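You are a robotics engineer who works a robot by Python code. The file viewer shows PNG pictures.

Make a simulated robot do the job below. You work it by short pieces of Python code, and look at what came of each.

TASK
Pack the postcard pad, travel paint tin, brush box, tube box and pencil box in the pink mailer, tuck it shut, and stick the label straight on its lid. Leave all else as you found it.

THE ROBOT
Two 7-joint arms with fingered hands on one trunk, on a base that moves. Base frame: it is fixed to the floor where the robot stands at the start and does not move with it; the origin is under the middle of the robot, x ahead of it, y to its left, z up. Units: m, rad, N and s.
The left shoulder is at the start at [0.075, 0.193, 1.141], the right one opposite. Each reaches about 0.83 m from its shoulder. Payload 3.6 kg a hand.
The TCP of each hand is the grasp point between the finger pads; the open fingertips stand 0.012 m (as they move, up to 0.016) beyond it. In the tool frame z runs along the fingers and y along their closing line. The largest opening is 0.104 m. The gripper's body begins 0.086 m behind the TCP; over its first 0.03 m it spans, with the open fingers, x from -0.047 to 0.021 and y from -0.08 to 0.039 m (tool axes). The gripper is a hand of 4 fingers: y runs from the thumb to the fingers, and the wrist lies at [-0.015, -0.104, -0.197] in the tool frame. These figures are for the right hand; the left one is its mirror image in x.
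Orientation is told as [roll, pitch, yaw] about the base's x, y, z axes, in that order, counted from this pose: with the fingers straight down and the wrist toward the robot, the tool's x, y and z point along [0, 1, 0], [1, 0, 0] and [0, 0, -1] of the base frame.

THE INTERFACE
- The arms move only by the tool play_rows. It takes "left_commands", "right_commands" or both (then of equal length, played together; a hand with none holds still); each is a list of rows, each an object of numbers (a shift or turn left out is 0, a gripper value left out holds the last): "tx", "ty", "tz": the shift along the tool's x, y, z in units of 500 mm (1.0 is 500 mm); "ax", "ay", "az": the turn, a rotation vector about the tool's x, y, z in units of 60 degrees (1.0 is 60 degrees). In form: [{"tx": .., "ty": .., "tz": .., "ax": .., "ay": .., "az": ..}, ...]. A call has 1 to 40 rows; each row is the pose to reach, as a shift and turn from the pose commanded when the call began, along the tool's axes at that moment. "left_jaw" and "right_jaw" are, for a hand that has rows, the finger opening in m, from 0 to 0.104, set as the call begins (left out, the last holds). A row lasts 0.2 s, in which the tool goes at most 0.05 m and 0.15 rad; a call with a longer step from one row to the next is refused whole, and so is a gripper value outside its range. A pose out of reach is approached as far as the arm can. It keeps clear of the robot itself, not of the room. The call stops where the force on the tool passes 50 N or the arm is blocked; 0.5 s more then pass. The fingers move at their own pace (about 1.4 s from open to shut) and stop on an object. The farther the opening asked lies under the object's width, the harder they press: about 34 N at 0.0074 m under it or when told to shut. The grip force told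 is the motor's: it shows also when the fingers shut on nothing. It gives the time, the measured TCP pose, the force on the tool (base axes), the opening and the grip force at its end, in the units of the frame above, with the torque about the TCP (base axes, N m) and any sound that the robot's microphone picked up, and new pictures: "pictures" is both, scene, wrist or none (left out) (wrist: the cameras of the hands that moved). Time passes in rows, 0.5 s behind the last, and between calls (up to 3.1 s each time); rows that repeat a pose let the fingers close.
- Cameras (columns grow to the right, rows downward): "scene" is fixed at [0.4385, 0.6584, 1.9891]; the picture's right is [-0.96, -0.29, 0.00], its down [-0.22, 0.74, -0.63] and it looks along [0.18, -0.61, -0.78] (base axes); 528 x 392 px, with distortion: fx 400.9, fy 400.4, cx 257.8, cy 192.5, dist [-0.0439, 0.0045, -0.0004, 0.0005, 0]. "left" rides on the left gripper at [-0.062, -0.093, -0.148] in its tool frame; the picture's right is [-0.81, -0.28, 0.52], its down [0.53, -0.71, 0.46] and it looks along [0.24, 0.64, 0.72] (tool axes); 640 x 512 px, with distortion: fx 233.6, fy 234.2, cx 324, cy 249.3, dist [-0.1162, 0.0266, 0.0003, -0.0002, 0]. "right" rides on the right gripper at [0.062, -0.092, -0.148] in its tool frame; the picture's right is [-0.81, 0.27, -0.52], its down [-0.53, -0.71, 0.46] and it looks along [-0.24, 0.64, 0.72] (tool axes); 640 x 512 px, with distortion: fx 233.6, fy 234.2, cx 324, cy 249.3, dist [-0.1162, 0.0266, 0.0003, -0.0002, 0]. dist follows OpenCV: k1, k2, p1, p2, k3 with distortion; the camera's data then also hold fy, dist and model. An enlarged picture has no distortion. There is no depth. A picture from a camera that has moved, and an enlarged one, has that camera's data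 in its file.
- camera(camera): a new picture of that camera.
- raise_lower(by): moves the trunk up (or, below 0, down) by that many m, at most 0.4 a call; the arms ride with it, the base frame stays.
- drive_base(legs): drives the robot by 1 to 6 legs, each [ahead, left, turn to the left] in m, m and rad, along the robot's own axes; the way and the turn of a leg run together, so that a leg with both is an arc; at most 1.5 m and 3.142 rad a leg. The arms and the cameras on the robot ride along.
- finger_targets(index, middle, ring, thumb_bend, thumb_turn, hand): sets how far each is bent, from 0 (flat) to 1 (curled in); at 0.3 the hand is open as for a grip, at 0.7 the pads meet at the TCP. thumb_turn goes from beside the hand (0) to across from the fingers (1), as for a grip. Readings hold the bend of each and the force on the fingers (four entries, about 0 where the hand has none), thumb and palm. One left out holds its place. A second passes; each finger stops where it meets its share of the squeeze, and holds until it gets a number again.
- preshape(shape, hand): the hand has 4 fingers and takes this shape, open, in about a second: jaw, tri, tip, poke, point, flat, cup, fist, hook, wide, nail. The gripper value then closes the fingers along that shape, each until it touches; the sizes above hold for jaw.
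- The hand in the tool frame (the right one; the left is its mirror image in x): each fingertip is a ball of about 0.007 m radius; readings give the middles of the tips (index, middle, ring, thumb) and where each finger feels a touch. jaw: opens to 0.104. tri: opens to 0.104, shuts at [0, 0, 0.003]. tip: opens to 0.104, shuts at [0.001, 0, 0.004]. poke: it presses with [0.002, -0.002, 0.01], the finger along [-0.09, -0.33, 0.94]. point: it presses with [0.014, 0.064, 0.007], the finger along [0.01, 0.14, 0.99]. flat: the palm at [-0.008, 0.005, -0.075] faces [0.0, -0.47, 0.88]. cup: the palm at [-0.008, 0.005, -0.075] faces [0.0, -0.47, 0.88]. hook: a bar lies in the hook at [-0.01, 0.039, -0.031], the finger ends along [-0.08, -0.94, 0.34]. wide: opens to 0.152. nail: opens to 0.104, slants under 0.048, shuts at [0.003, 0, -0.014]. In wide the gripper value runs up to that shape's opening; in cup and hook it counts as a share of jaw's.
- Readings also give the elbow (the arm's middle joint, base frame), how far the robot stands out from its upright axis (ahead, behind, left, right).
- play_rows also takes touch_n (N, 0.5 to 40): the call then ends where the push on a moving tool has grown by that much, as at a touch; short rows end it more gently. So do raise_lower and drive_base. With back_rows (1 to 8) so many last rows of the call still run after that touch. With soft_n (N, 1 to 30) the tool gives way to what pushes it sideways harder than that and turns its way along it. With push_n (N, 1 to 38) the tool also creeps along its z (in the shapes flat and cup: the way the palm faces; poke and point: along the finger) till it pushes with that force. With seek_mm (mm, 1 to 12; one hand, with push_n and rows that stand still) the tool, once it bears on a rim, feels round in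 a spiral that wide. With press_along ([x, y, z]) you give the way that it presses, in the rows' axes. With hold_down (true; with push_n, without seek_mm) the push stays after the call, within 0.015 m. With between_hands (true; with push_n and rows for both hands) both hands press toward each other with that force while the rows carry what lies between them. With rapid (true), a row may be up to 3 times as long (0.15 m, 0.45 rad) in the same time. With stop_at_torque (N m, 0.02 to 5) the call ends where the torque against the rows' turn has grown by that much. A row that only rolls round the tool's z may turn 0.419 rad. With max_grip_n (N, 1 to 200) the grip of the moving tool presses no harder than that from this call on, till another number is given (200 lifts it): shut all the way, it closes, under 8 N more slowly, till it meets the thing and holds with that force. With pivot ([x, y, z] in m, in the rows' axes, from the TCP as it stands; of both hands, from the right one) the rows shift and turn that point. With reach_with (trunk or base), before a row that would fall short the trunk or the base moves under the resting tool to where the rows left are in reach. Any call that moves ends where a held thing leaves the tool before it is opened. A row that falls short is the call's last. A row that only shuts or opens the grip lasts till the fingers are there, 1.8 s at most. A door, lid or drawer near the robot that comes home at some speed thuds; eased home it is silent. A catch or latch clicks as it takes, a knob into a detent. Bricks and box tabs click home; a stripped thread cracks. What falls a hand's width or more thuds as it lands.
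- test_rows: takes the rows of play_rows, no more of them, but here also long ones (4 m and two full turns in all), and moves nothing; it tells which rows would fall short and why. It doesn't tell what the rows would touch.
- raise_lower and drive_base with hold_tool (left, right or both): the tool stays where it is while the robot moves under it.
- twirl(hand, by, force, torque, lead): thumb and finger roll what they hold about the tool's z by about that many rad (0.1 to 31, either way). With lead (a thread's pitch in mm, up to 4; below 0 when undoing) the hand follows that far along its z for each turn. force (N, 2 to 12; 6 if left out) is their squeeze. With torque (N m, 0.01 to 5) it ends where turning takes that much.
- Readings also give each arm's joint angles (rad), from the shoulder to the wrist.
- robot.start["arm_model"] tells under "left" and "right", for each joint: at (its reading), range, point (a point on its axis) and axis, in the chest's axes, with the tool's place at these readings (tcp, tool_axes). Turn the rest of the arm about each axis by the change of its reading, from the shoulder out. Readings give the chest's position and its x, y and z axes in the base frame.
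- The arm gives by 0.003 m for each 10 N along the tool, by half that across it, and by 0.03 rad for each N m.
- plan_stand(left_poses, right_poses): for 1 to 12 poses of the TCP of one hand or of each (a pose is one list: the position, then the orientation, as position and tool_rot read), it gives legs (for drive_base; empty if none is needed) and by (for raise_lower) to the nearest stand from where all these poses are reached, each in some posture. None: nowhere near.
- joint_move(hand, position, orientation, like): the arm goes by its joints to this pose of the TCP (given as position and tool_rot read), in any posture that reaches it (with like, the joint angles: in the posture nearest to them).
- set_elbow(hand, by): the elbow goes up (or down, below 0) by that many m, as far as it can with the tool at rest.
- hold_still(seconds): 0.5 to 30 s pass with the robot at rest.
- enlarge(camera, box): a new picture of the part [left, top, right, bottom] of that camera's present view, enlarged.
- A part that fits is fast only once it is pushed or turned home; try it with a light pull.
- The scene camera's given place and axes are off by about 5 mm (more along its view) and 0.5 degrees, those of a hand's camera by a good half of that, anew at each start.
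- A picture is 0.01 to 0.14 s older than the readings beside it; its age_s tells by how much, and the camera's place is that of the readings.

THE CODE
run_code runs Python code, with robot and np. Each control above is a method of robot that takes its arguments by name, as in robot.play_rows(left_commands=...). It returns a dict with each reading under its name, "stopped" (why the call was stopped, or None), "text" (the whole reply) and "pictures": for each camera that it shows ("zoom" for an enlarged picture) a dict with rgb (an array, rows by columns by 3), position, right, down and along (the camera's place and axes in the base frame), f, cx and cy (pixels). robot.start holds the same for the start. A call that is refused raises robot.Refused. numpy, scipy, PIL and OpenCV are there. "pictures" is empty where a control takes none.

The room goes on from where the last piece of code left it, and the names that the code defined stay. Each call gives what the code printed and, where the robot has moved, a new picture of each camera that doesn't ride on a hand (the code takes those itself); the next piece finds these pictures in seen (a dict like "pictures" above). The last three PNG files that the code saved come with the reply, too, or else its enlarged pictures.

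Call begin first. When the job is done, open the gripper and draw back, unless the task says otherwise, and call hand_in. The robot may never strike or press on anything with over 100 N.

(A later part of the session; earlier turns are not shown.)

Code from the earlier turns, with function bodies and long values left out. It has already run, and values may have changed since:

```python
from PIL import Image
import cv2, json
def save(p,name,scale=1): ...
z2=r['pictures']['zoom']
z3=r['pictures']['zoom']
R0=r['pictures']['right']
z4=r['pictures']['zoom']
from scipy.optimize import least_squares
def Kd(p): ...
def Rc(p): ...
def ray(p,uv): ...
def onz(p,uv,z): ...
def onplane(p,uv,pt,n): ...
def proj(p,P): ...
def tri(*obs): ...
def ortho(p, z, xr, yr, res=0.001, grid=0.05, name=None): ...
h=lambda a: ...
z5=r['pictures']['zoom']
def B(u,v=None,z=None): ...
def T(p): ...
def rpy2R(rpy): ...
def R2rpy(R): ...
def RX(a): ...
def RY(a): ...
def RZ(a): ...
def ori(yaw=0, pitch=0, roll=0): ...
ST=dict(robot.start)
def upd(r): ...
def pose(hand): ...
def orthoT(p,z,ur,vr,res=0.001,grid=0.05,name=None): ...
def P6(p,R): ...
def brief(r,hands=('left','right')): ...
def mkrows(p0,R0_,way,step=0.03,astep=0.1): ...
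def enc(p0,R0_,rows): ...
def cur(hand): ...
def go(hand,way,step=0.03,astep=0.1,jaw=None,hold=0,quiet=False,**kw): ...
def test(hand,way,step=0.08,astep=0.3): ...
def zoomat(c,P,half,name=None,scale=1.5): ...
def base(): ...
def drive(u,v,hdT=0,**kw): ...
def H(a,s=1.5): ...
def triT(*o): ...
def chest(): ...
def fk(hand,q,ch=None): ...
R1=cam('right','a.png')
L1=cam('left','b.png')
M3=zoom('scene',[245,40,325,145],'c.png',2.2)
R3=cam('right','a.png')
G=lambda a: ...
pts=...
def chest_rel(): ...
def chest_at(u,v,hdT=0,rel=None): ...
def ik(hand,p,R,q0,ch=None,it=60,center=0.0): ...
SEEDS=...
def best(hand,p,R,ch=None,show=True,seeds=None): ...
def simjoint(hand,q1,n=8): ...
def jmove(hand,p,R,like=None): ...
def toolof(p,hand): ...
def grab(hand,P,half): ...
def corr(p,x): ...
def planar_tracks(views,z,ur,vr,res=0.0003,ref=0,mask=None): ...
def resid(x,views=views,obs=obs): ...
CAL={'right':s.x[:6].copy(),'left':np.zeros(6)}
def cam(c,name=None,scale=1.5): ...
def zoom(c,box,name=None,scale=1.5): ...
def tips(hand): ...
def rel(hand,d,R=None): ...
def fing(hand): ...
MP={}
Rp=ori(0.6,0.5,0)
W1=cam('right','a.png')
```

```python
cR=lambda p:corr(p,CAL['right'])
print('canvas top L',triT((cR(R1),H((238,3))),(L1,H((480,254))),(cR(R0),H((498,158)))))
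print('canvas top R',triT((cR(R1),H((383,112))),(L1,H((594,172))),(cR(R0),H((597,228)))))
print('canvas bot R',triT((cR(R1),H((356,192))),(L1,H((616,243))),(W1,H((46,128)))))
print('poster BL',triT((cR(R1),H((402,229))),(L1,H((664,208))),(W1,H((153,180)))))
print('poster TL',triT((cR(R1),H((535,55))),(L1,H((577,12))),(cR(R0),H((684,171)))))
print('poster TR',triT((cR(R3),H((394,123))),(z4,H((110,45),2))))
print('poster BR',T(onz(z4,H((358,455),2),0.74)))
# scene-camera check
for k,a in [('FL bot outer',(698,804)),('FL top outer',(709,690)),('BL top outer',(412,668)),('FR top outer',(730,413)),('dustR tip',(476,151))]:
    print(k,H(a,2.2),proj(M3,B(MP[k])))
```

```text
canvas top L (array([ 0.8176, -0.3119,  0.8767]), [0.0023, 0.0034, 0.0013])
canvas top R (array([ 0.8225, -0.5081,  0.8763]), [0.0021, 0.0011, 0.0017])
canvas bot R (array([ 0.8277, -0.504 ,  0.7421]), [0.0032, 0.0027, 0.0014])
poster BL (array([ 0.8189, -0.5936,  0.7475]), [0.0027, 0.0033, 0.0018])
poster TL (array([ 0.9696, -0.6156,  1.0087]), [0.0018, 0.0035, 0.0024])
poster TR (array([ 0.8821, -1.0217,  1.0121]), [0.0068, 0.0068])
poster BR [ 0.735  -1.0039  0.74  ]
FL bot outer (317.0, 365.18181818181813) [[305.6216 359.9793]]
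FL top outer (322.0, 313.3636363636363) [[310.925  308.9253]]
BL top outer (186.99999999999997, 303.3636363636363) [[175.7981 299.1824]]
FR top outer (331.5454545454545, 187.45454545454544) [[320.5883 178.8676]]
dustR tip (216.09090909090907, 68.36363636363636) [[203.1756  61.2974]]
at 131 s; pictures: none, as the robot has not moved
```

```python
so=[(M3,H(a,2.2),B(MP[k])) for k,a in [('FL bot outer',(698,804)),('FL top outer',(709,690)),('BL top outer',(412,668)),('FR top outer',(730,413)),('dustR tip',(476,151))]]
so+=[(z3,(238,211),B(.7635,.1165,.748)),(z3,(358,215),B(.6156,.104,.748)),(z3,(246,137),B(.772,.016,.748)),(z3,(471,303),B(.468,.185,.74))]
def rs(x): return np.r_[np.concatenate([(proj(corr(p,x),P)[0]-uv)*1.7/p['f']/0.0015 for p,uv,P in so]),x[:3]/0.006,x[3:]/0.009]
s=least_squares(rs,np.zeros(6),x_scale=0.001); print(s.x,(s.fun[:-6]*1.5).round(1)); CAL['scene']=s.x
cS=lambda p:corr(p,CAL['scene'])
for nm,cs_,zt in [('tin',[(150,141),(481,178),(447,308),(108,270)],0.757),('tube',[(161,354),(419,359),(407,486),(140,482)],0.756)]:
    print(nm,[T(onz(cS(z5),H(a,1.6),zt)).round(4) for a in cs_])
print('pencil',[T(onz(cS(z2),a,0.75)).round(4) for a in [(73,213),(102,213),(92,300),(61,299)]])
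for st in [(0.3,-0.4,0),(0.35,-0.4,0),(0.35,-0.5,0),(0.3,-0.3,-20),(0.35,-0.3,-30)]:
    print(st); best('left',B(.93,-.453,.752),ori(-90),chest_at(*st));best('left',B(.93,-.453,.752),ori(-90,-15),chest_at(*st));best('left',B(.92,-.40,.93),ori(-90),chest_at(*st))
print('place')
for st in [(0.2,-0.65,0),(0.25,-0.6,-25),(0.2,-0.6,-35)]:
    print(st); best('left',B(.615,-.89,.765),ori(0),chest_at(*st));best('left',B(.615,-.89,.765),ori(-90),chest_at(*st));best('left',B(.665,-1.12,.755),ori(-90,-25),chest_at(*st))
```

```text
[-0.0021  0.0021 -0.005   0.0041 -0.0057 -0.0049] [-0.6  0.5  0.   1.6  0.4  1.3  0.7 -2.5 -0.5 -0.5 -1.2  0.7 -1.8  2.8  1.3 -2.3  1.5 -1.6]
tin [array([ 0.9944, -0.473 ,  0.757 ]), array([ 0.8829, -0.471 ,  0.757 ]), array([ 0.8824, -0.4153,  0.757 ]), array([ 0.994 , -0.4169,  0.757 ])]
tube [array([ 0.9689, -0.3857,  0.756 ]), array([ 0.887 , -0.3942,  0.756 ]), array([ 0.8799, -0.3437,  0.756 ]), array([ 0.9627, -0.3345,  0.756 ])]
pencil [array([ 0.9547, -0.2822,  0.75  ]), array([ 0.9208, -0.2866,  0.75  ]), array([ 0.9036, -0.1674,  0.75  ]), array([ 0.9383, -0.1643,  0.75  ])]
(0.3, -0.4, 0)
  err 0.020 margin 0.03 q=[ 1.74 -0.22 -0.93  0.07  1.5  -1.16 -1.53] elbowT=[ 0.662 -0.293  1.053] wristT=[ 0.926 -0.348  0.949]
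  err 0.000 margin 0.50 q=[ 1.55  0.1  -1.09  0.83  1.37 -0.94 -1.2 ] elbowT=[ 0.65  -0.199  0.991] wristT=[ 0.893 -0.349  0.946]
  err 0.000 margin 0.61 q=[ 1.87  0.21 -1.08  0.88  1.65 -1.4  -0.99] elbowT=[ 0.681 -0.163  1.086] wristT=[ 0.935 -0.296  1.127]
(0.35, -0.4, 0)
  err 0.000 margin 0.49 q=[ 1.56  0.09 -1.09  0.83  1.47 -1.14 -1.1 ] elbowT=[ 0.7   -0.2    0.992] wristT=[ 0.945 -0.349  0.949]
  err 0.000 margin 0.65 q=[ 1.46  0.25 -1.14  1.2   1.24 -0.94 -0.94] elbowT=[ 0.681 -0.153  0.968] wristT=[ 0.893 -0.349  0.946]
  err 0.000 margin 0.67 q=[ 1.81  0.37 -1.12  1.27  1.66 -1.34 -0.78] elbowT=[ 0.717 -0.114  1.07 ] wristT=[ 0.935 -0.296  1.127]
(0.35, -0.5, 0)
  err 0.000 margin 0.73 q=[ 1.51  0.33 -1.04  0.99  1.54 -1.21 -1.18] elbowT=[ 0.686 -0.225  0.986] wristT=[ 0.945 -0.349  0.949]
  err 0.000 margin 0.88 q=[ 1.41  0.48 -1.07  1.32  1.37 -0.97 -1.09] elbowT=[ 0.658 -0.182  0.971] wristT=[ 0.893 -0.349  0.946]
  err 0.000 margin 0.61 q=[ 1.79  0.59 -1.09  1.32  1.76 -1.4  -0.93] elbowT=[ 0.69  -0.151  1.073] wristT=[ 0.935 -0.296  1.127]
(0.3, -0.3, -20)
  err 0.000 margin 0.65 q=[ 1.55  0.25 -0.93  0.74  1.42 -1.09 -1.04] elbowT=[ 0.712 -0.183  0.996] wristT=[ 0.945 -0.349  0.949]
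  err 0.000 margin 0.80 q=[ 1.45  0.4  -1.03  1.14  1.19 -0.88 -0.82] elbowT=[ 0.703 -0.132  0.975] wristT=[ 0.893 -0.349  0.946]
  err 0.000 margin 0.70 q=[ 1.77  0.57 -1.02  1.25  1.58 -1.31 -0.67] elbowT=[ 0.738 -0.092  1.068] wristT=[ 0.935 -0.296  1.127]
(0.35, -0.3, -30)
  err 0.000 margin 1.00 q=[ 1.33  0.66 -0.92  1.34  1.37 -1.01 -0.67] elbowT=[ 0.773 -0.117  0.974] wristT=[ 0.945 -0.349  0.949]
  err 0.000 margin 0.93 q=[ 1.27  0.74 -0.98  1.58  1.03 -0.85 -0.48] elbowT=[ 0.765 -0.09   0.971] wristT=[ 0.893 -0.349  0.946]
  err 0.000 margin 0.78 q=[ 1.61  0.95 -0.93  1.7   1.58 -1.23 -0.44] elbowT=[ 0.794 -0.051  1.063] wristT=[ 0.935 -0.296  1.127]
place
(0.2, -0.65, 0)
  err 0.000 margin 0.06 q=[ 1.38 -0.35 -1.51  1.29  0.19 -1.64  1.52] elbowT=[ 0.491 -0.586  0.957] wristT=[ 0.511 -0.875  0.962]
  err 0.000 margin 0.30 q=[ 1.49 -0.1  -1.38  1.27  1.11 -0.99 -0.33] elbowT=[ 0.53  -0.514  0.97 ] wristT=[ 0.63  -0.786  0.962]
  err 0.259 margin 0.00 q=[ 1.61 -0.4  -1.69  0.7   0.67 -0.73  0.06] elbowT=[ 0.517 -0.602  1.009] wristT=[ 0.646 -0.844  0.918]
(0.25, -0.6, -25)
  err 0.000 margin 0.16 q=[ 0.95 -0.24 -0.97  1.54 -0.44 -1.84  1.27] elbowT=[ 0.485 -0.599  0.877] wristT=[ 0.511 -0.875  0.962]
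  err 0.000 margin 0.68 q=[ 1.34  0.28 -1.22  1.69  0.79 -1.08  0.1 ] elbowT=[ 0.634 -0.497  0.937] wristT=[ 0.63  -0.786  0.962]
  err 0.059 margin 0.00 q=[ 1.53 -0.4  -1.25  0.65  0.37 -0.74  0.  ] elbowT=[ 0.555 -0.687  1.001] wristT=[ 0.613 -0.966  0.948]
(0.2, -0.6, -35)
  err 0.000 margin 0.21 q=[ 0.9  -0.15 -0.67  1.64 -0.51 -1.79  1.13] elbowT=[ 0.446 -0.61   0.865] wristT=[ 0.511 -0.875  0.962]
  err 0.000 margin 0.79 q=[ 1.28  0.49 -1.06  1.72  0.86 -1.06  0.03] elbowT=[ 0.616 -0.497  0.943] wristT=[ 0.63  -0.786  0.962]
  err 0.009 margin 0.00 q=[ 1.7  -0.4  -1.54  0.27  0.93 -0.54 -0.17] elbowT=[ 0.498 -0.749  1.035] wristT=[ 0.592 -1.006  0.941]
at 131 s; pictures: none, as the robot has not moved
```

```python
ch=chest_at(0,0,-9.7)
for q in [[0.3,0.3,0,1.0,0,0,0],[0.0,0.3,0,1.3,0,-0.3,0],[-0.2,0.3,0,1.5,0,-0.8,0],[0.1,0.35,-0.3,1.2,0.5,-0.6,0]]:
    p,R,pts_,_=fk('right',q,ch); print(q,'tcp',p.round(3),np.degrees(R2rpy(R)).round(0),'elbow',pts_[3].round(3),'wrist',pts_[5].round(3),'cam',(p+R@np.array([0.062,-0.092,-0.148])).round(3))
```

```text
[0.3, 0.3, 0, 1.0, 0, 0, 0] tcp [ 0.349 -0.363  0.446] [-17.  -7.   6.] elbow [ 0.037 -0.281  0.845] wrist [ 0.22  -0.334  0.626] cam [ 0.234 -0.273  0.559]
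[0.0, 0.3, 0, 1.3, 0, -0.3, 0] tcp [ 0.204 -0.341  0.437] [-15.  11.   6.] elbow [-0.049 -0.281  0.869] wrist [ 0.134 -0.312  0.647] cam [ 0.127 -0.25   0.578]
[-0.2, 0.3, 0, 1.5, 0, -0.8, 0] tcp [ 0.043 -0.337  0.459] [-16.  39.   1.] elbow [-0.101 -0.281  0.9  ] wrist [ 0.082 -0.295  0.675] cam [ 0.047 -0.236  0.613]
[0.1, 0.35, -0.3, 1.2, 0.5, -0.6, 0] tcp [ 0.124 -0.215  0.404] [10. 32.  7.] elbow [-0.021 -0.287  0.861] wrist [ 0.141 -0.261  0.623] cam [ 0.123 -0.178  0.586]
at 131 s; pictures: none, as the robot has not moved
```

```python
r=upd(robot.preshape(shape='jaw',hand='right'))
r=drive(-0.18,-0.33)
QPARK=[-0.2,0.3,0,1.5,0,-0.8,0]
def jq(hand,q):
    p,R,_,_=fk(hand,q); return jmove(hand,p,R,q)
simjoint('right',QPARK,5)
r=jq('right',QPARK); base()
```

```text
t=135.0 stopped=None
 left T=[ 0.2262 -0.1212  1.0142] rpyT=[0.  0.1 0.7] F_T=[0.1 0.7 0.1] M=[-0.   -0.02 -0.01] open=0.1037 grip=0.0 elbowT=[0.058 0.108 1.024] q=[ 1.36  0.9  -0.38  2.51  1.05 -2.01  1.02]
 right T=[ 0.2938 -0.732   0.9305] rpyT=[  0.1  -0.1 -14.9] F_T=[-0.5 -0.7  0.3] M=[-0.03 -0.05  0.01] open=0.1030 grip=0.0 elbowT=[-0.077 -0.831  1.146] q=[ 1.16  1.6  -0.7   2.08  1.07 -1.05  0.91]
base T [-0.1848 -0.3308] headingT 1.0 stands out [0.543, 0.266, 0.505, 0.569] chestT [-0.124  -0.3269  1.1518] tilt 29.5 travel [-0.375, 0.162]
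  0.00 tcp [ 0.294 -0.731  0.93 ] wrist [ 0.189 -0.719  1.127] elbow [-0.077 -0.831  1.148]
  0.20 tcp [ 0.317 -0.704  0.838] wrist [ 0.215 -0.702  1.037] elbow [-0.047 -0.819  1.07 ]
  0.40 tcp [ 0.296 -0.687  0.728] wrist [ 0.205 -0.687  0.932] elbow [-0.061 -0.789  0.988]
  0.60 tcp [ 0.218 -0.682  0.613] wrist [ 0.15  -0.672  0.826] elbow [-0.114 -0.742  0.922]
  0.80 tcp [ 0.074 -0.68   0.512] wrist [ 0.048 -0.655  0.733] elbow [-0.193 -0.683  0.89 ]
  1.00 tcp [-0.134 -0.669  0.459] wrist [-0.097 -0.626  0.675] elbow [-0.279 -0.614  0.899]
t=138.0 stopped=None
 right T=[-0.1346 -0.6697  0.4576] rpyT=[-16.4  38.5   1.9] F_T=[0.6 1.  0.2] M=[0.   0.06 0.04] open=0.1030 grip=0.0 elbowT=[-0.282 -0.617  0.9  ] q=[-0.2   0.3  -0.    1.5   0.   -0.8   0.01]
base T [-0.185  -0.3305] headingT 1.0 stands out [0.487, 0.266, 0.505, 0.376] chestT [-0.124  -0.327   1.1521] tilt 29.5 travel [-0.375, 0.162]
at 138 s; pictures: scene
```

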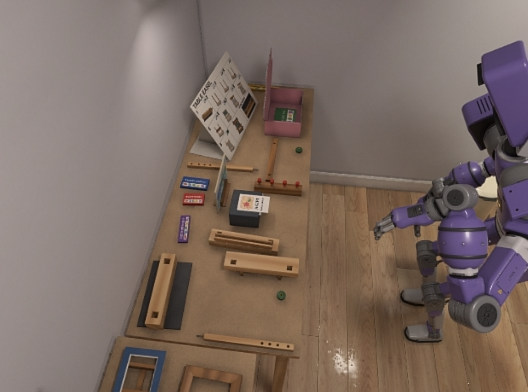

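```python
p=B(0.27,-0.28,0.98); q,e,m,_=best('left',p,ori(-50),seeds=[SEEDS[2]]); simjoint('left',q,4)
r=jmove('left',p,ori(-50),q)
r=drive(0.2,-0.30,-15)
LC=B(0.69,-0.35,0.822)
VL=[]
for p,R in [((0.66,-0.28,0.95),ori(-50,0)),((0.70,-0.27,0.93),ori(-90,0)),((0.68,-0.26,0.93),ori(-20,-15)),((0.72,-0.28,0.93),ori(-70,-20,0)),((0.68,-0.30,0.92),ori(-70,0,-20)),((0.68,-0.33,0.94),ori(-100,10,10))]:
    r=go('left',(B(p),R),hold=2,quiet=True)
    print(T(pose('left')[0]),np.round(r['left_joint angles'],2),T(r['left_elbow']))
    VL.append(grab('left',LC,100))
Image.fromarray(np.vstack([np.hstack([cv2.resize(v['rgb'],(400,320)) for v in VL[:3]]),np.hstack([cv2.resize(v['rgb'],(400,320)) for v in VL[3:]])])).save('a.png')
```

```text
err 0.000 margin 0.33 q=[ 1.86  0.79 -1.17  2.18  1.28 -1.27  0.47] elbowT=[0.122 0.072 1.097] wristT=[ 0.214 -0.19   1.177]
  0.00 tcp [ 0.226 -0.121  1.014] wrist [ 0.122 -0.107  1.211] elbow [0.055 0.107 1.028]
  0.25 tcp [ 0.241 -0.169  1.008] wrist [ 0.148 -0.128  1.207] elbow [0.076 0.098 1.041]
  0.50 tcp [ 0.252 -0.212  1.   ] wrist [ 0.172 -0.15   1.2  ] elbow [0.094 0.089 1.057]
  0.75 tcp [ 0.26  -0.25   0.991] wrist [ 0.194 -0.172  1.19 ] elbow [0.109 0.08  1.076]
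  1.00 tcp [ 0.27 -0.28  0.98] wrist [ 0.214 -0.19   1.177] elbow [0.122 0.072 1.097]
t=139.7 stopped=None
 left T=[ 0.2702 -0.2797  0.9807] rpyT=[  0.    0.3 -50. ] F_T=[-0.   0.3 -0.3] M=[ 0.02 -0.02 -0.01] open=0.1037 grip=0.0 elbowT=[0.121 0.069 1.088] q=[ 1.83  0.78 -1.13  2.18  1.27 -1.3   0.46]
t=143.2 stopped=None
 left T=[ 0.6478 -0.3771  0.9805] rpyT=[  0.    0.2 -65.7] F_T=[1.1 0.  0. ] M=[ 0.    0.01 -0.01] open=0.1037 grip=0.0 elbowT=[ 0.6   -0.003  1.092] q=[ 1.83  0.78 -1.13  2.18  1.27 -1.3   0.46]
 right T=[ 0.1535 -0.6402  0.4592] rpyT=[-16.4  38.7 -14.1] F_T=[-0.3  0.1 -0.6] M=[ 0.01  0.01 -0.02] open=0.1030 grip=0.0 elbowT=[ 0.028 -0.55   0.9  ] q=[-0.2   0.3  -0.    1.5   0.   -0.8   0.01]
base T [ 0.2035 -0.3031] headingT -15.3 stands out [0.524, 0.266, 0.465, 0.376] chestT [ 0.2565 -0.3131  1.1513] tilt 29.9 travel [-0.376, 0.161]
[ 0.6621 -0.2775  0.9494] [ 1.68  1.12 -1.08  2.34  1.17 -1.22  0.59] [0.5394 0.0865 1.0888]
[ 0.7008 -0.2692  0.9296] [ 1.67  1.04 -1.08  1.91  1.73 -1.18 -0.54] [0.5526 0.0697 1.0787]
[ 0.6851 -0.26    0.9299] [ 1.47  1.1  -1.09  2.51  0.52 -1.42  1.1 ] [0.5291 0.0905 1.0558]
[ 0.7175 -0.2814  0.9302] [ 1.65  1.14 -1.19  2.24  1.02 -0.93  0.1 ] [0.5345 0.0929 1.0855]
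[ 0.6799 -0.3019  0.9197] [ 1.52  1.22 -1.15  2.13  1.63 -0.6  -0.2 ] [0.5087 0.1117 1.0781]
[ 0.6788 -0.3308  0.9394] [ 1.87  0.74 -1.25  1.69  1.83 -1.41 -0.48] [ 0.6103 -0.0135  1.0933]
at 155 s; pictures: scene, a.png
```

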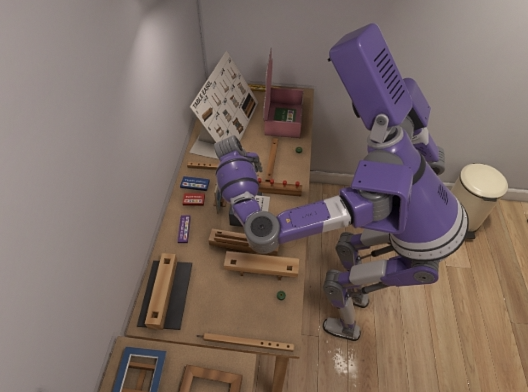

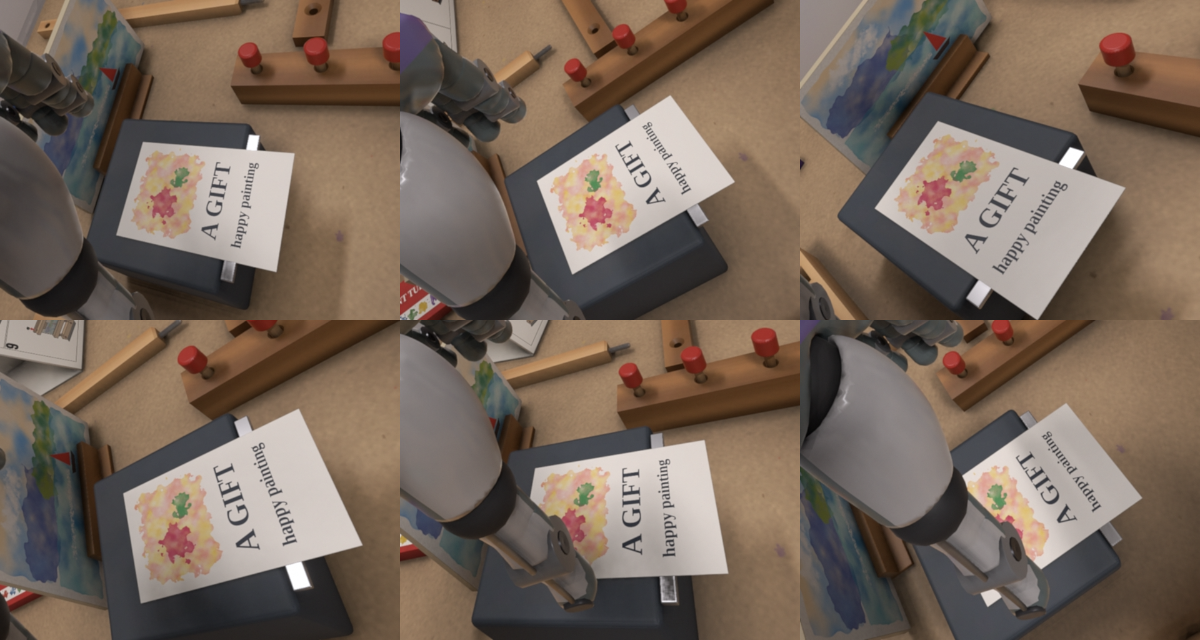

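```python
views=VL
Hs,w,ims=planar_tracks(views,0.819,(0.62,0.75),(-0.37,-0.27),res=0.00025,ref=2)
cp=[(x,y) for x in (120,280) for y in (120,240,360)]
obs=[[proj(v,w((Hm@np.array([*c,1]))[:2]))[0] for c in cp] for v,Hm in zip(views,Hs)]
x0=np.r_[np.zeros(6),0.819,np.array([w(c)[:2] for c in cp]).ravel()]
s=least_squares(lambda x:resid(x,views,obs),x0,x_scale=0.001); print('\n',s.x[:7],np.sqrt(np.mean(resid(x0,views,obs)[:-6]**2))*0.7,np.sqrt(np.mean(s.fun[:-6]**2))*0.7)
print(np.sqrt(np.diag(np.linalg.inv(s.jac.T@s.jac)))[:7])
print((s.fun[:-6].reshape(len(views),-1,2).mean(1)*0.7).round(2))
CAL['left']=s.x[:6].copy(); ZLAB=s.x[6]
orthoT(corr(VL[1],CAL['left']),ZLAB,(0.60,0.78),(-0.40,-0.24),0.00025,0.02,'a.png');
```

```text
0 208 177; 1 214 186; 3 230 204; 4 182 154; 5 175 144; 
 [-0.0009  0.0002 -0.0007  0.0077  0.008   0.009   0.8169] 1.0579907376194806 0.44137815339517705
[0.0012 0.0011 0.0008 0.0033 0.0036 0.0028 0.001 ]
[[ 0.01 -0.84]
 [ 0.12  0.42]
 [ 0.22  0.72]
 [-0.13 -0.33]
 [-0.66 -0.01]
 [ 0.45  0.01]]
at 155 s; pictures: a.png
```

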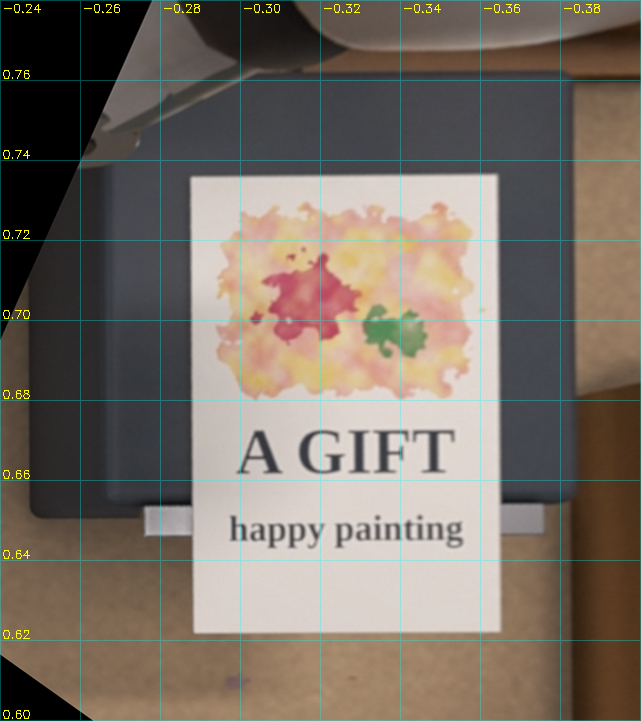

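```python
r=go('left',(B(0.68,-0.30,0.96),ori(-80,0)),quiet=True)
r=drive(0.345,-0.32,-22)
r=go('left',(B(0.90,-0.38,0.94),ori(-90,-5)))
T1=zoomat('left',B(.93,-.40,.755),90,'a.png')
zs=zoom('scene',[160,130,290,230],'b.png',1.6)
```

```text
t=158.4 stopped=None
 left T=[ 0.8159 -0.3729  0.9601] rpyT=[  0.    0.1 -87. ] F_T=[0.3 0.  0.6] M=[ 0.    0.   -0.01] open=0.1037 grip=0.1 elbowT=[0.744 0.005 1.104] q=[ 1.82  1.03 -1.18  2.06  1.61 -1.13 -0.15]
 right T=[ 0.2545 -0.6476  0.4584] rpyT=[-16.4  38.6 -20.8] F_T=[-0.2  0.7 -0.2] M=[ 0.04 -0.01  0.02] open=0.1030 grip=0.1 elbowT=[ 0.144 -0.544  0.902] q=[-0.2   0.3  -0.    1.5   0.   -0.8   0.01]
base T [ 0.3407 -0.3139] headingT -21.7 stands out [0.524, 0.266, 0.518, 0.376] chestT [ 0.3959 -0.3373  1.1522] tilt 29.3 travel [-0.376, 0.161]
t=159.5 stopped=None
 left T=[ 0.9014 -0.3788  0.9403] rpyT=[  4.9   0.1 -90.3] F_T=[-0.7  0.  -0.3] M=[ 0.01 -0.   -0.02] open=0.1037 grip=0.0 elbowT=[ 0.756 -0.027  1.089] q=[ 1.79  0.92 -1.17  1.74  1.62 -1.13 -0.48]
 extra: {"left joints allow a turn about the tool's z of": [2.618, -3.142]}
at 159 s; pictures: scene, a.png, b.png
```

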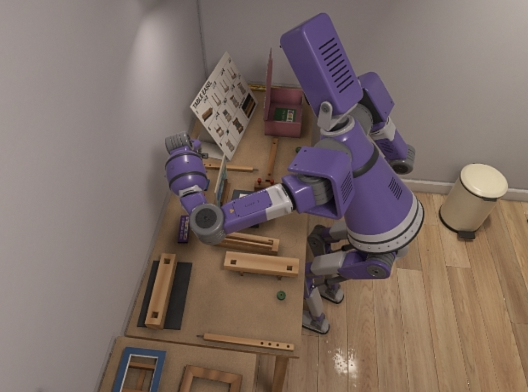

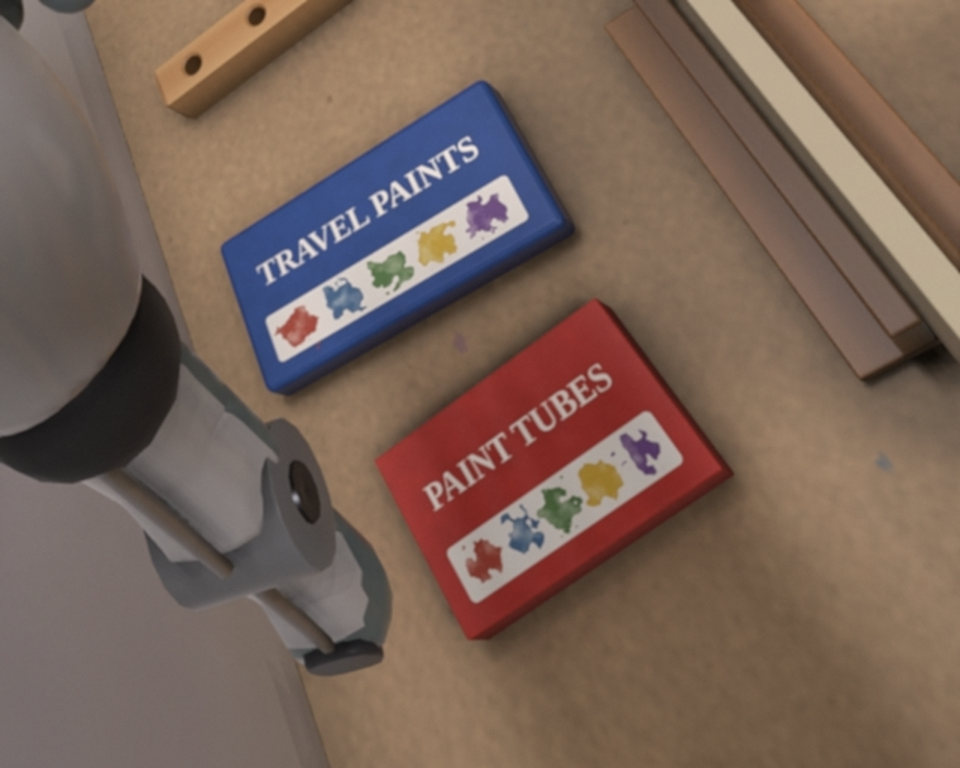

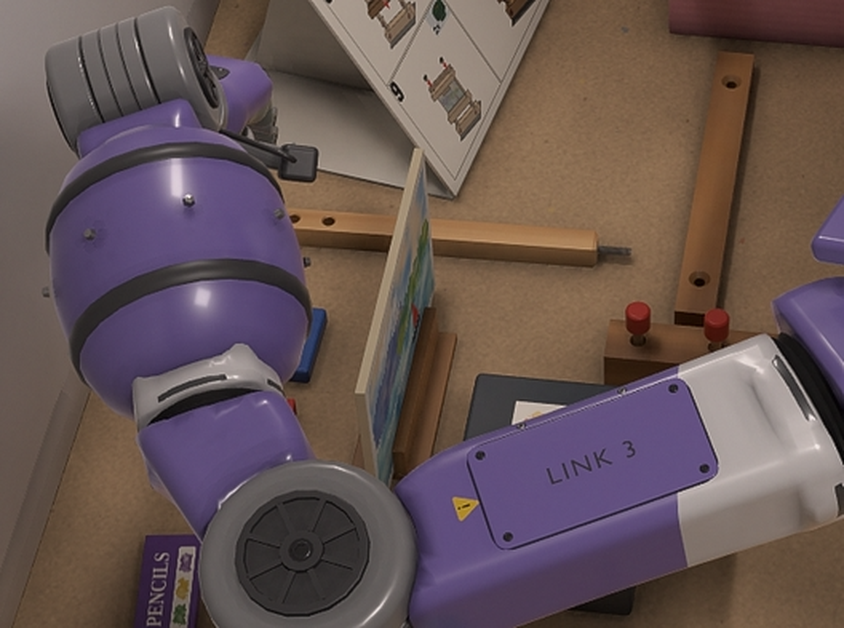

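```python
for nm,a,b in [('tin',[(150,141),(481,178),(447,308),(108,270)],[(220,244),(484,79),(572,221),(271,388)]),('tube',[(161,354),(419,359),(407,486),(140,482)],[(376,460),(596,298),(727,468),(471,636)])]:
    X=[triT((cS(z5),H(i,1.6)),(T1,H(j))) for i,j in zip(a,b)]
    print(nm,X)
print('table back edge',T(onz(T1,H((120,150)),0.74)),T(onz(T1,H((325,740)),0.74)))
orthoT(T1,0.756,(0.84,1.04),(-0.52,-0.30),0.00025,0.02,'a.png');
```

```text
tin [(array([ 0.9979, -0.483 ,  0.744 ]), [0.0013, 0.0013]), (array([ 0.8816, -0.4701,  0.7586]), [0.0009, 0.0009]), (array([ 0.8818, -0.4174,  0.7547]), [0.0012, 0.0012]), (array([ 0.9977, -0.4265,  0.7442]), [0.001, 0.001])]
tube [(array([ 0.9686, -0.3872,  0.7535]), [0.0011, 0.0011]), (array([ 0.8867, -0.3951,  0.755 ]), [0.0007, 0.0007]), (array([ 0.8794, -0.3432,  0.7567]), [0.0003, 0.0003]), (array([ 0.9623, -0.336 ,  0.7533]), [0.0012, 0.0012])]
table back edge [ 1.0273 -0.5469  0.74  ] [ 1.0206 -0.3309  0.74  ]
at 159 s; pictures: a.png
```

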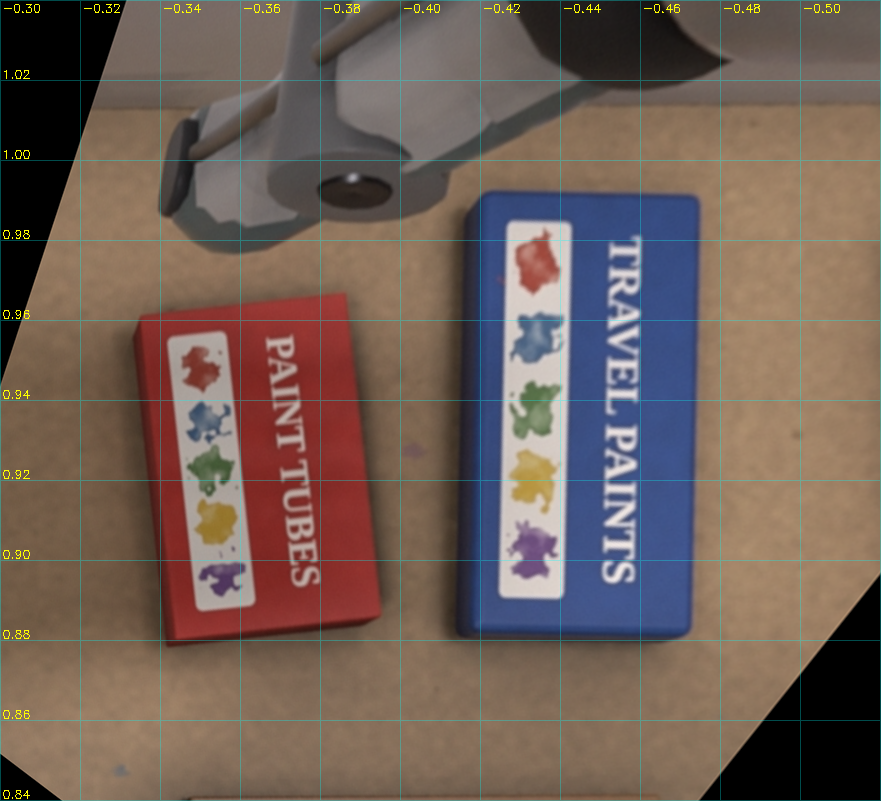

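```python
Rt=ori(-91,-7,0)
r=go('left',[(B(0.932,-0.445,0.88),Rt),(B(0.934,-0.4455,0.785),Rt)],jaw=0.068,step=0.02,hold=1); fing('left')
T2=zoomat('left',B(.93,-.43,.755),110,'a.png')
zs=zoom('scene',[160,130,290,230],'b.png',1.6)
```

```text
t=161.9 stopped=None
 left T=[ 0.9341 -0.4459  0.7859] rpyT=[  7.    0.  -91.2] F_T=[ 0.   0.7 -0.8] M=[-0.03 -0.01  0.01] open=0.0680 grip=0.1 elbowT=[ 0.768 -0.103  1.021] q=[ 1.61  0.64 -1.3   1.36  1.48 -0.86 -0.68]
 extra: {"left joints allow a turn about the tool's z of": [1.047, -3.316]}
 tips [[0.9281, -0.4864, 0.7817], [0.9449, -0.4866, 0.7827], [0.9598, -0.4876, 0.7895], [0.9349, -0.4038, 0.783]] ff [0.0, 0.0, 0.0, 0.0, 0.0, 0.0] bend [0.44, 0.44, 0.44, 0.44, 0.99]
at 162 s; pictures: scene, a.png, b.png
```

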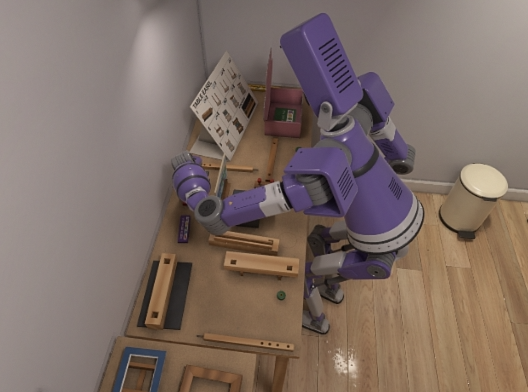

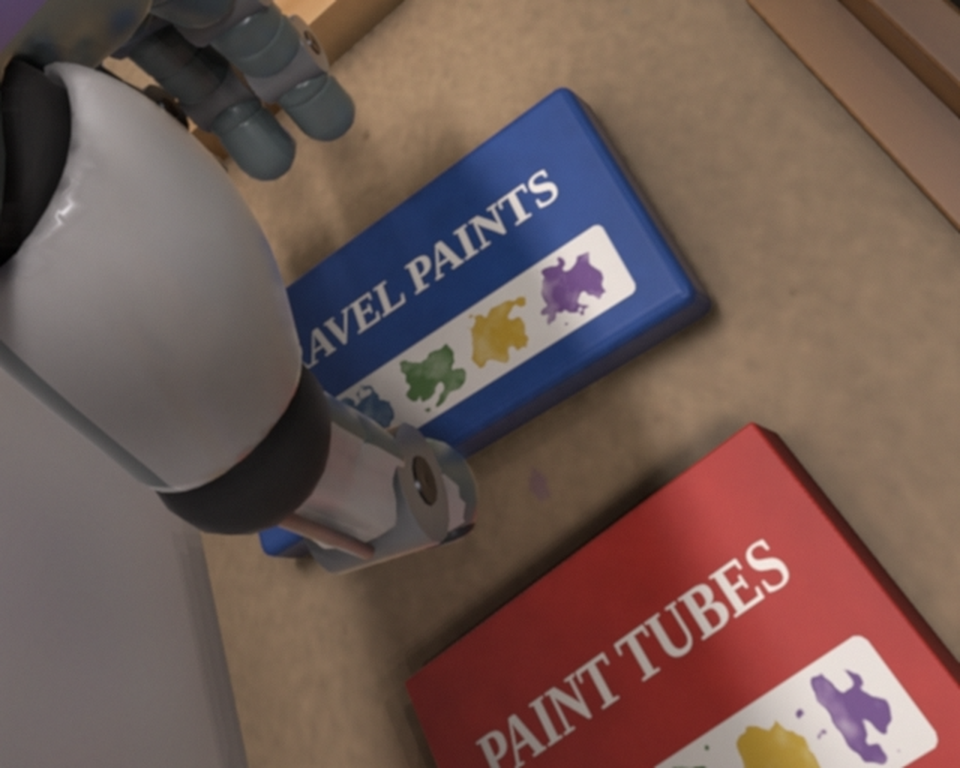

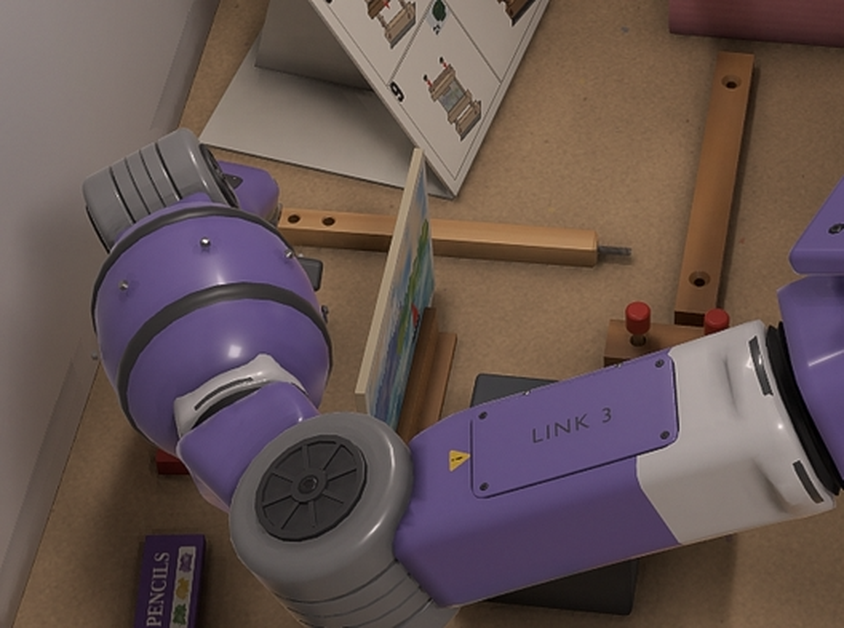

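```python
Rt=ori(-91,-5,0)
r=go('left',(B(0.935,-0.4455,0.768),Rt),step=0.005,touch_n=2.5,quiet=True)
r=go('left',(B(0.935,-0.4455,0.746),Rt),step=0.002,touch_n=2.5); fing('left')
if pose('left')[0][2]<0.756:
    r=go('left',rel('left',(0,0,0.0007)),jaw=0.04,hold=6,max_grip_n=15); fing('left')
    r=go('left',rel('left',(0,0,0.025)),step=0.004,hold=3); fing('left')
T2=zoomat('left',B(.93,-.43,.775),110,'a.png')
```

```text
t=165.7 stopped=stopped in row 10 (left hand): the force on the tool changed by as much as was asked; the commanded pose now lies on the row's line, as far along as the tool got
 left T=[ 0.9349 -0.4455  0.7521] rpyT=[  5.1   0.  -91.2] F_T=[-0.5  0.3  0.2] M=[-0.04 -0.02  0.  ] open=0.0679 grip=0.1 elbowT=[ 0.763 -0.117  1.006] q=[ 1.56  0.58 -1.28  1.25  1.53 -0.84 -0.78]
 extra: {'left_touch': [[-0.0092, 0.044, 0.0107], None, None, None], "left joints allow a turn about the tool's z of": [0.873, -3.142], 'stopped in row 10 (left hand)': "the force on the tool changed by as much as was asked; the commanded pose now lies on the row's line, as far along as the tool got"}
 tips [[0.9288, -0.4861, 0.7481], [0.9456, -0.4862, 0.7485], [0.9607, -0.4872, 0.7548], [0.9355, -0.4034, 0.7492]] ff [0.6, 0.0, 0.0, 0.0, 0.0, 0.0] bend [0.44, 0.44, 0.44, 0.44, 0.99]
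t=167.9 stopped=None
 left T=[ 0.9349 -0.4455  0.7523] rpyT=[  5.1   0.  -91.2] F_T=[-0.6 -1.1 -0.2] M=[-0.04  0.01 -0.03] open=0.0501 grip=15.2 elbowT=[ 0.765 -0.116  1.008] q=[ 1.56  0.59 -1.28  1.25  1.53 -0.85 -0.78]
 extra: {'left_mean force': [-0.22, -0.35, -0.02], 'left_touch': [[-0.0065, 0.028, 0.0053], [0.0117, 0.0274, 0.0039], [0.0266, 0.0266, 0.0006], [0.0003, -0.0296, 0.0033]], 'right_mean force': [-0.26, 0.29, -0.27], "left joints allow a turn about the tool's z of": [0.873, -3.142]}
 tips [[0.9291, -0.4773, 0.7481], [0.9452, -0.4777, 0.7486], [0.9626, -0.4778, 0.7542], [0.9356, -0.4118, 0.75]] ff [9.0, 4.4, 1.6, 0.0, 14.3, 0.1] bend [0.51, 0.51, 0.52, 0.52, 1.0]
t=170.0 stopped=None
 left T=[ 0.9348 -0.4451  0.7778] rpyT=[  5.1   0.1 -91.2] F_T=[-0.5  0.6 -1. ] M=[ 0.01 -0.   -0.03] open=0.0496 grip=14.6 elbowT=[ 0.767 -0.108  1.016] q=[ 1.59  0.61 -1.27  1.31  1.52 -0.89 -0.73]
 extra: {'left_mean force': [-0.05, 0.15, -0.77], 'left_touch': [[-0.0061, 0.0271, 0.0037], [0.0113, 0.0269, 0.0031], [0.0275, 0.0265, 0.0008], [0.0003, -0.0291, 0.0025]], 'right_mean force': [0.37, -0.11, 0.21], "left joints allow a turn about the tool's z of": [0.873, -3.142]}
 tips [[0.929, -0.4768, 0.7736], [0.9451, -0.4773, 0.774], [0.9625, -0.4773, 0.7797], [0.9359, -0.4114, 0.7746]] ff [8.1, 4.3, 2.2, 0.1, 14.9, 0.1] bend [0.51, 0.51, 0.52, 0.52, 1.0]
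at 170 s; pictures: scene, a.png
```

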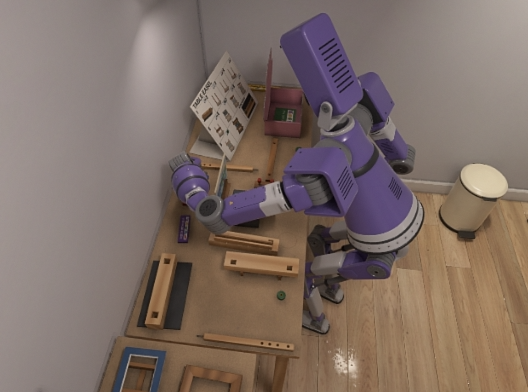

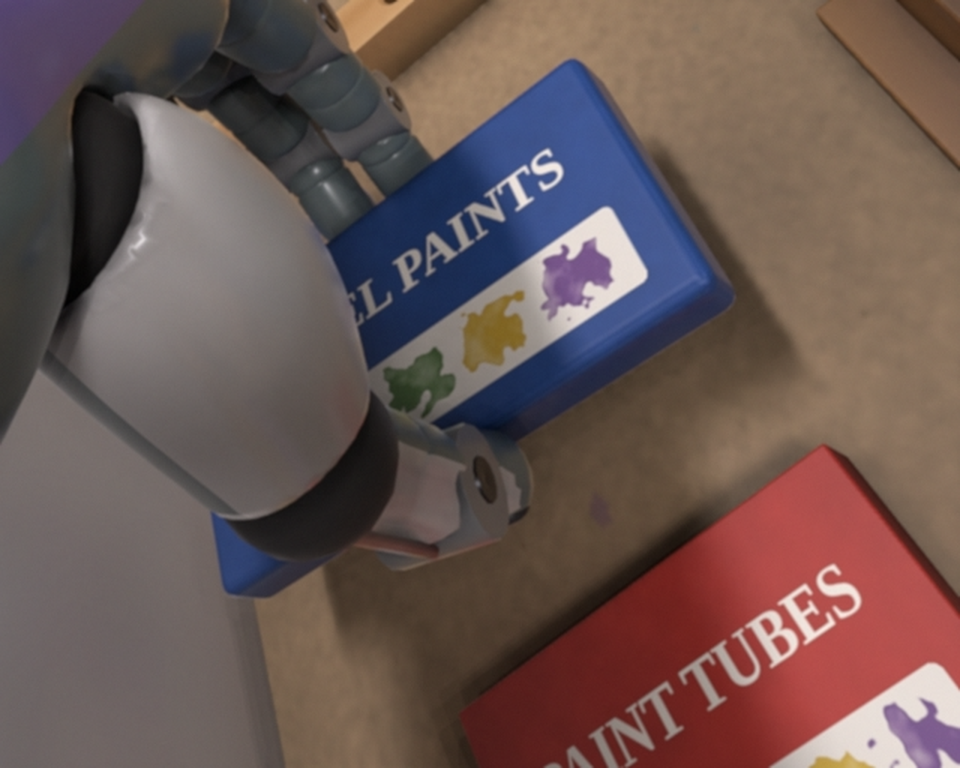

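```python
r=go('left',[(B(0.93,-0.445,0.93),Rt),(B(0.70,-0.46,0.94),ori(-82,-5))],step=0.025)
if not r['stopped']:
    r=drive(0.22,-0.60,-30)
    test('left',[(B(0.62,-0.862,0.90),ori(-90,-5)),(B(0.62,-0.862,0.765),ori(-90,-5))])
    W1=cam('left','a.png')
```

```text
t=173.8 stopped=None
 left T=[ 0.7006 -0.4604  0.941 ] rpyT=[  5.   -0.6 -81.8] F_T=[ 0.5  0.2 -0.5] M=[0.03 0.   0.  ] open=0.0495 grip=14.8 elbowT=[ 0.78  -0.089  1.079] q=[ 1.8   0.7  -1.29  2.39  1.05 -1.29  0.58]
 extra: {'left_touch': [[-0.0066, 0.0269, 0.0038], [0.0106, 0.0269, 0.0042], [0.0272, 0.0272, 0.0007], [0.0007, -0.0297, 0.0029]], "left joints allow a turn about the tool's z of": [3.665, -2.094]}
t=177.7 stopped=None
 left T=[ 0.5515 -0.8011  0.9416] rpyT=[  4.9  -0.5 -90.6] F_T=[ 0.4 -0.4 -1.4] M=[ 0.    0.01 -0.04] open=0.0502 grip=14.7 elbowT=[ 0.689 -0.446  1.076] q=[ 1.8   0.7  -1.29  2.38  1.06 -1.29  0.58]
 right T=[ 0.0829 -0.9207  0.4585] rpyT=[-16.4  38.6 -29.5] F_T=[ 0.3 -0.2  0.7] M=[-0.01 -0.01  0.  ] open=0.1030 grip=0.0 elbowT=[-0.014 -0.8    0.9  ] q=[-0.2   0.3  -0.    1.49  0.   -0.8   0.01]
 extra: {'left_touch': [[-0.0059, 0.0271, 0.0042], [0.0108, 0.0272, 0.003], [0.028, 0.0271, 0.0008], [-0.0004, -0.029, 0.0027]]}
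base T [ 0.2172 -0.6066] headingT -30.2 stands out [0.447, 0.265, 0.441, 0.376] chestT [ 0.2691 -0.6326  1.1542] tilt 27.8 travel [-0.377, 0.159]
4 rows: every row is in reach
left fingertips at the last pose, as now bent (base frame): [[0.756, -0.777, 0.761], [0.772, -0.775, 0.763], [0.789, -0.772, 0.767], [0.75, -0.711, 0.762]]
at 178 s; pictures: scene, a.png
```

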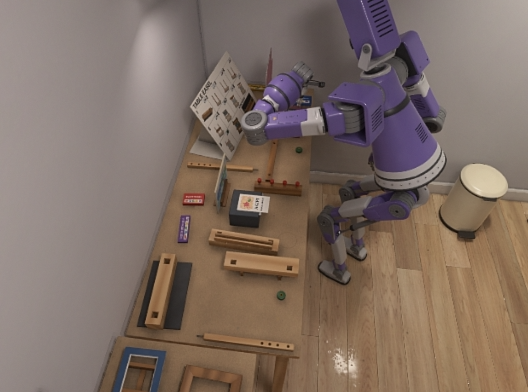

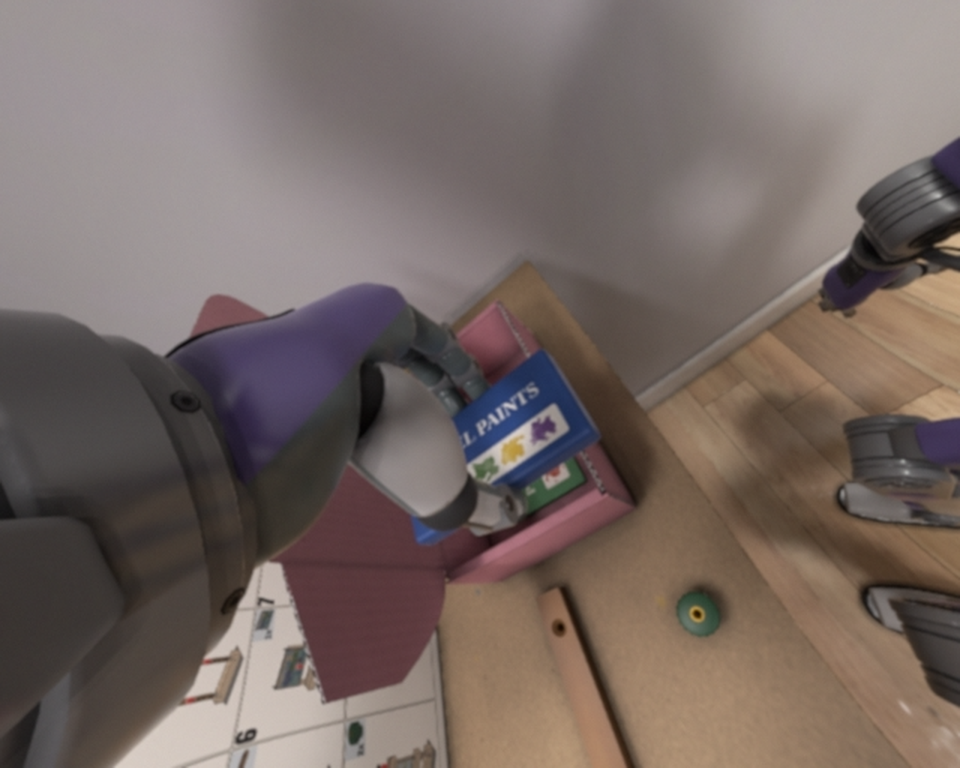

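```python
Rt=ori(-89.4,-5,0)
r=go('left',[(B(0.60,-0.92,0.88),Rt),(B(0.620,-0.945,0.85),Rt)],step=0.02,hold=1)
print(T(fk('left',ST['left_joint angles'])[2]))
W1=zoomat('left',B(.62,-.94,.79),150,'a.png')
zs=zoom('scene',[225,40,345,150],'b.png',1.6)
```

```text
t=180.3 stopped=None
 left T=[ 0.6192 -0.9431  0.8519] rpyT=[  5.1   0.  -89.3] F_T=[ 0.4 -0.3 -0.9] M=[-0.    0.03  0.  ] open=0.0502 grip=15.1 elbowT=[ 0.666 -0.555  1.037] q=[ 1.72  0.34 -1.4   1.69  0.95 -1.05  0.31]
 extra: {'left_touch': [[-0.0071, 0.0274, 0.0042], [0.0113, 0.027, 0.0029], [0.0279, 0.0272, 0.0009], [-0.0003, -0.0288, 0.0028]], "left joints allow a turn about the tool's z of": [1.745, -2.618]}
[[ 0.3471 -0.5339  1.1447]
 [ 0.3816 -0.4753  1.1447]
 [ 0.468  -0.4902  1.1122]
 [ 0.6652 -0.554   1.0373]
 [ 0.6672 -0.6506  1.0343]
 [ 0.6157 -0.8389  1.0489]
 [ 0.62   -0.872   1.0052]]
at 180 s; pictures: scene, a.png, b.png
```

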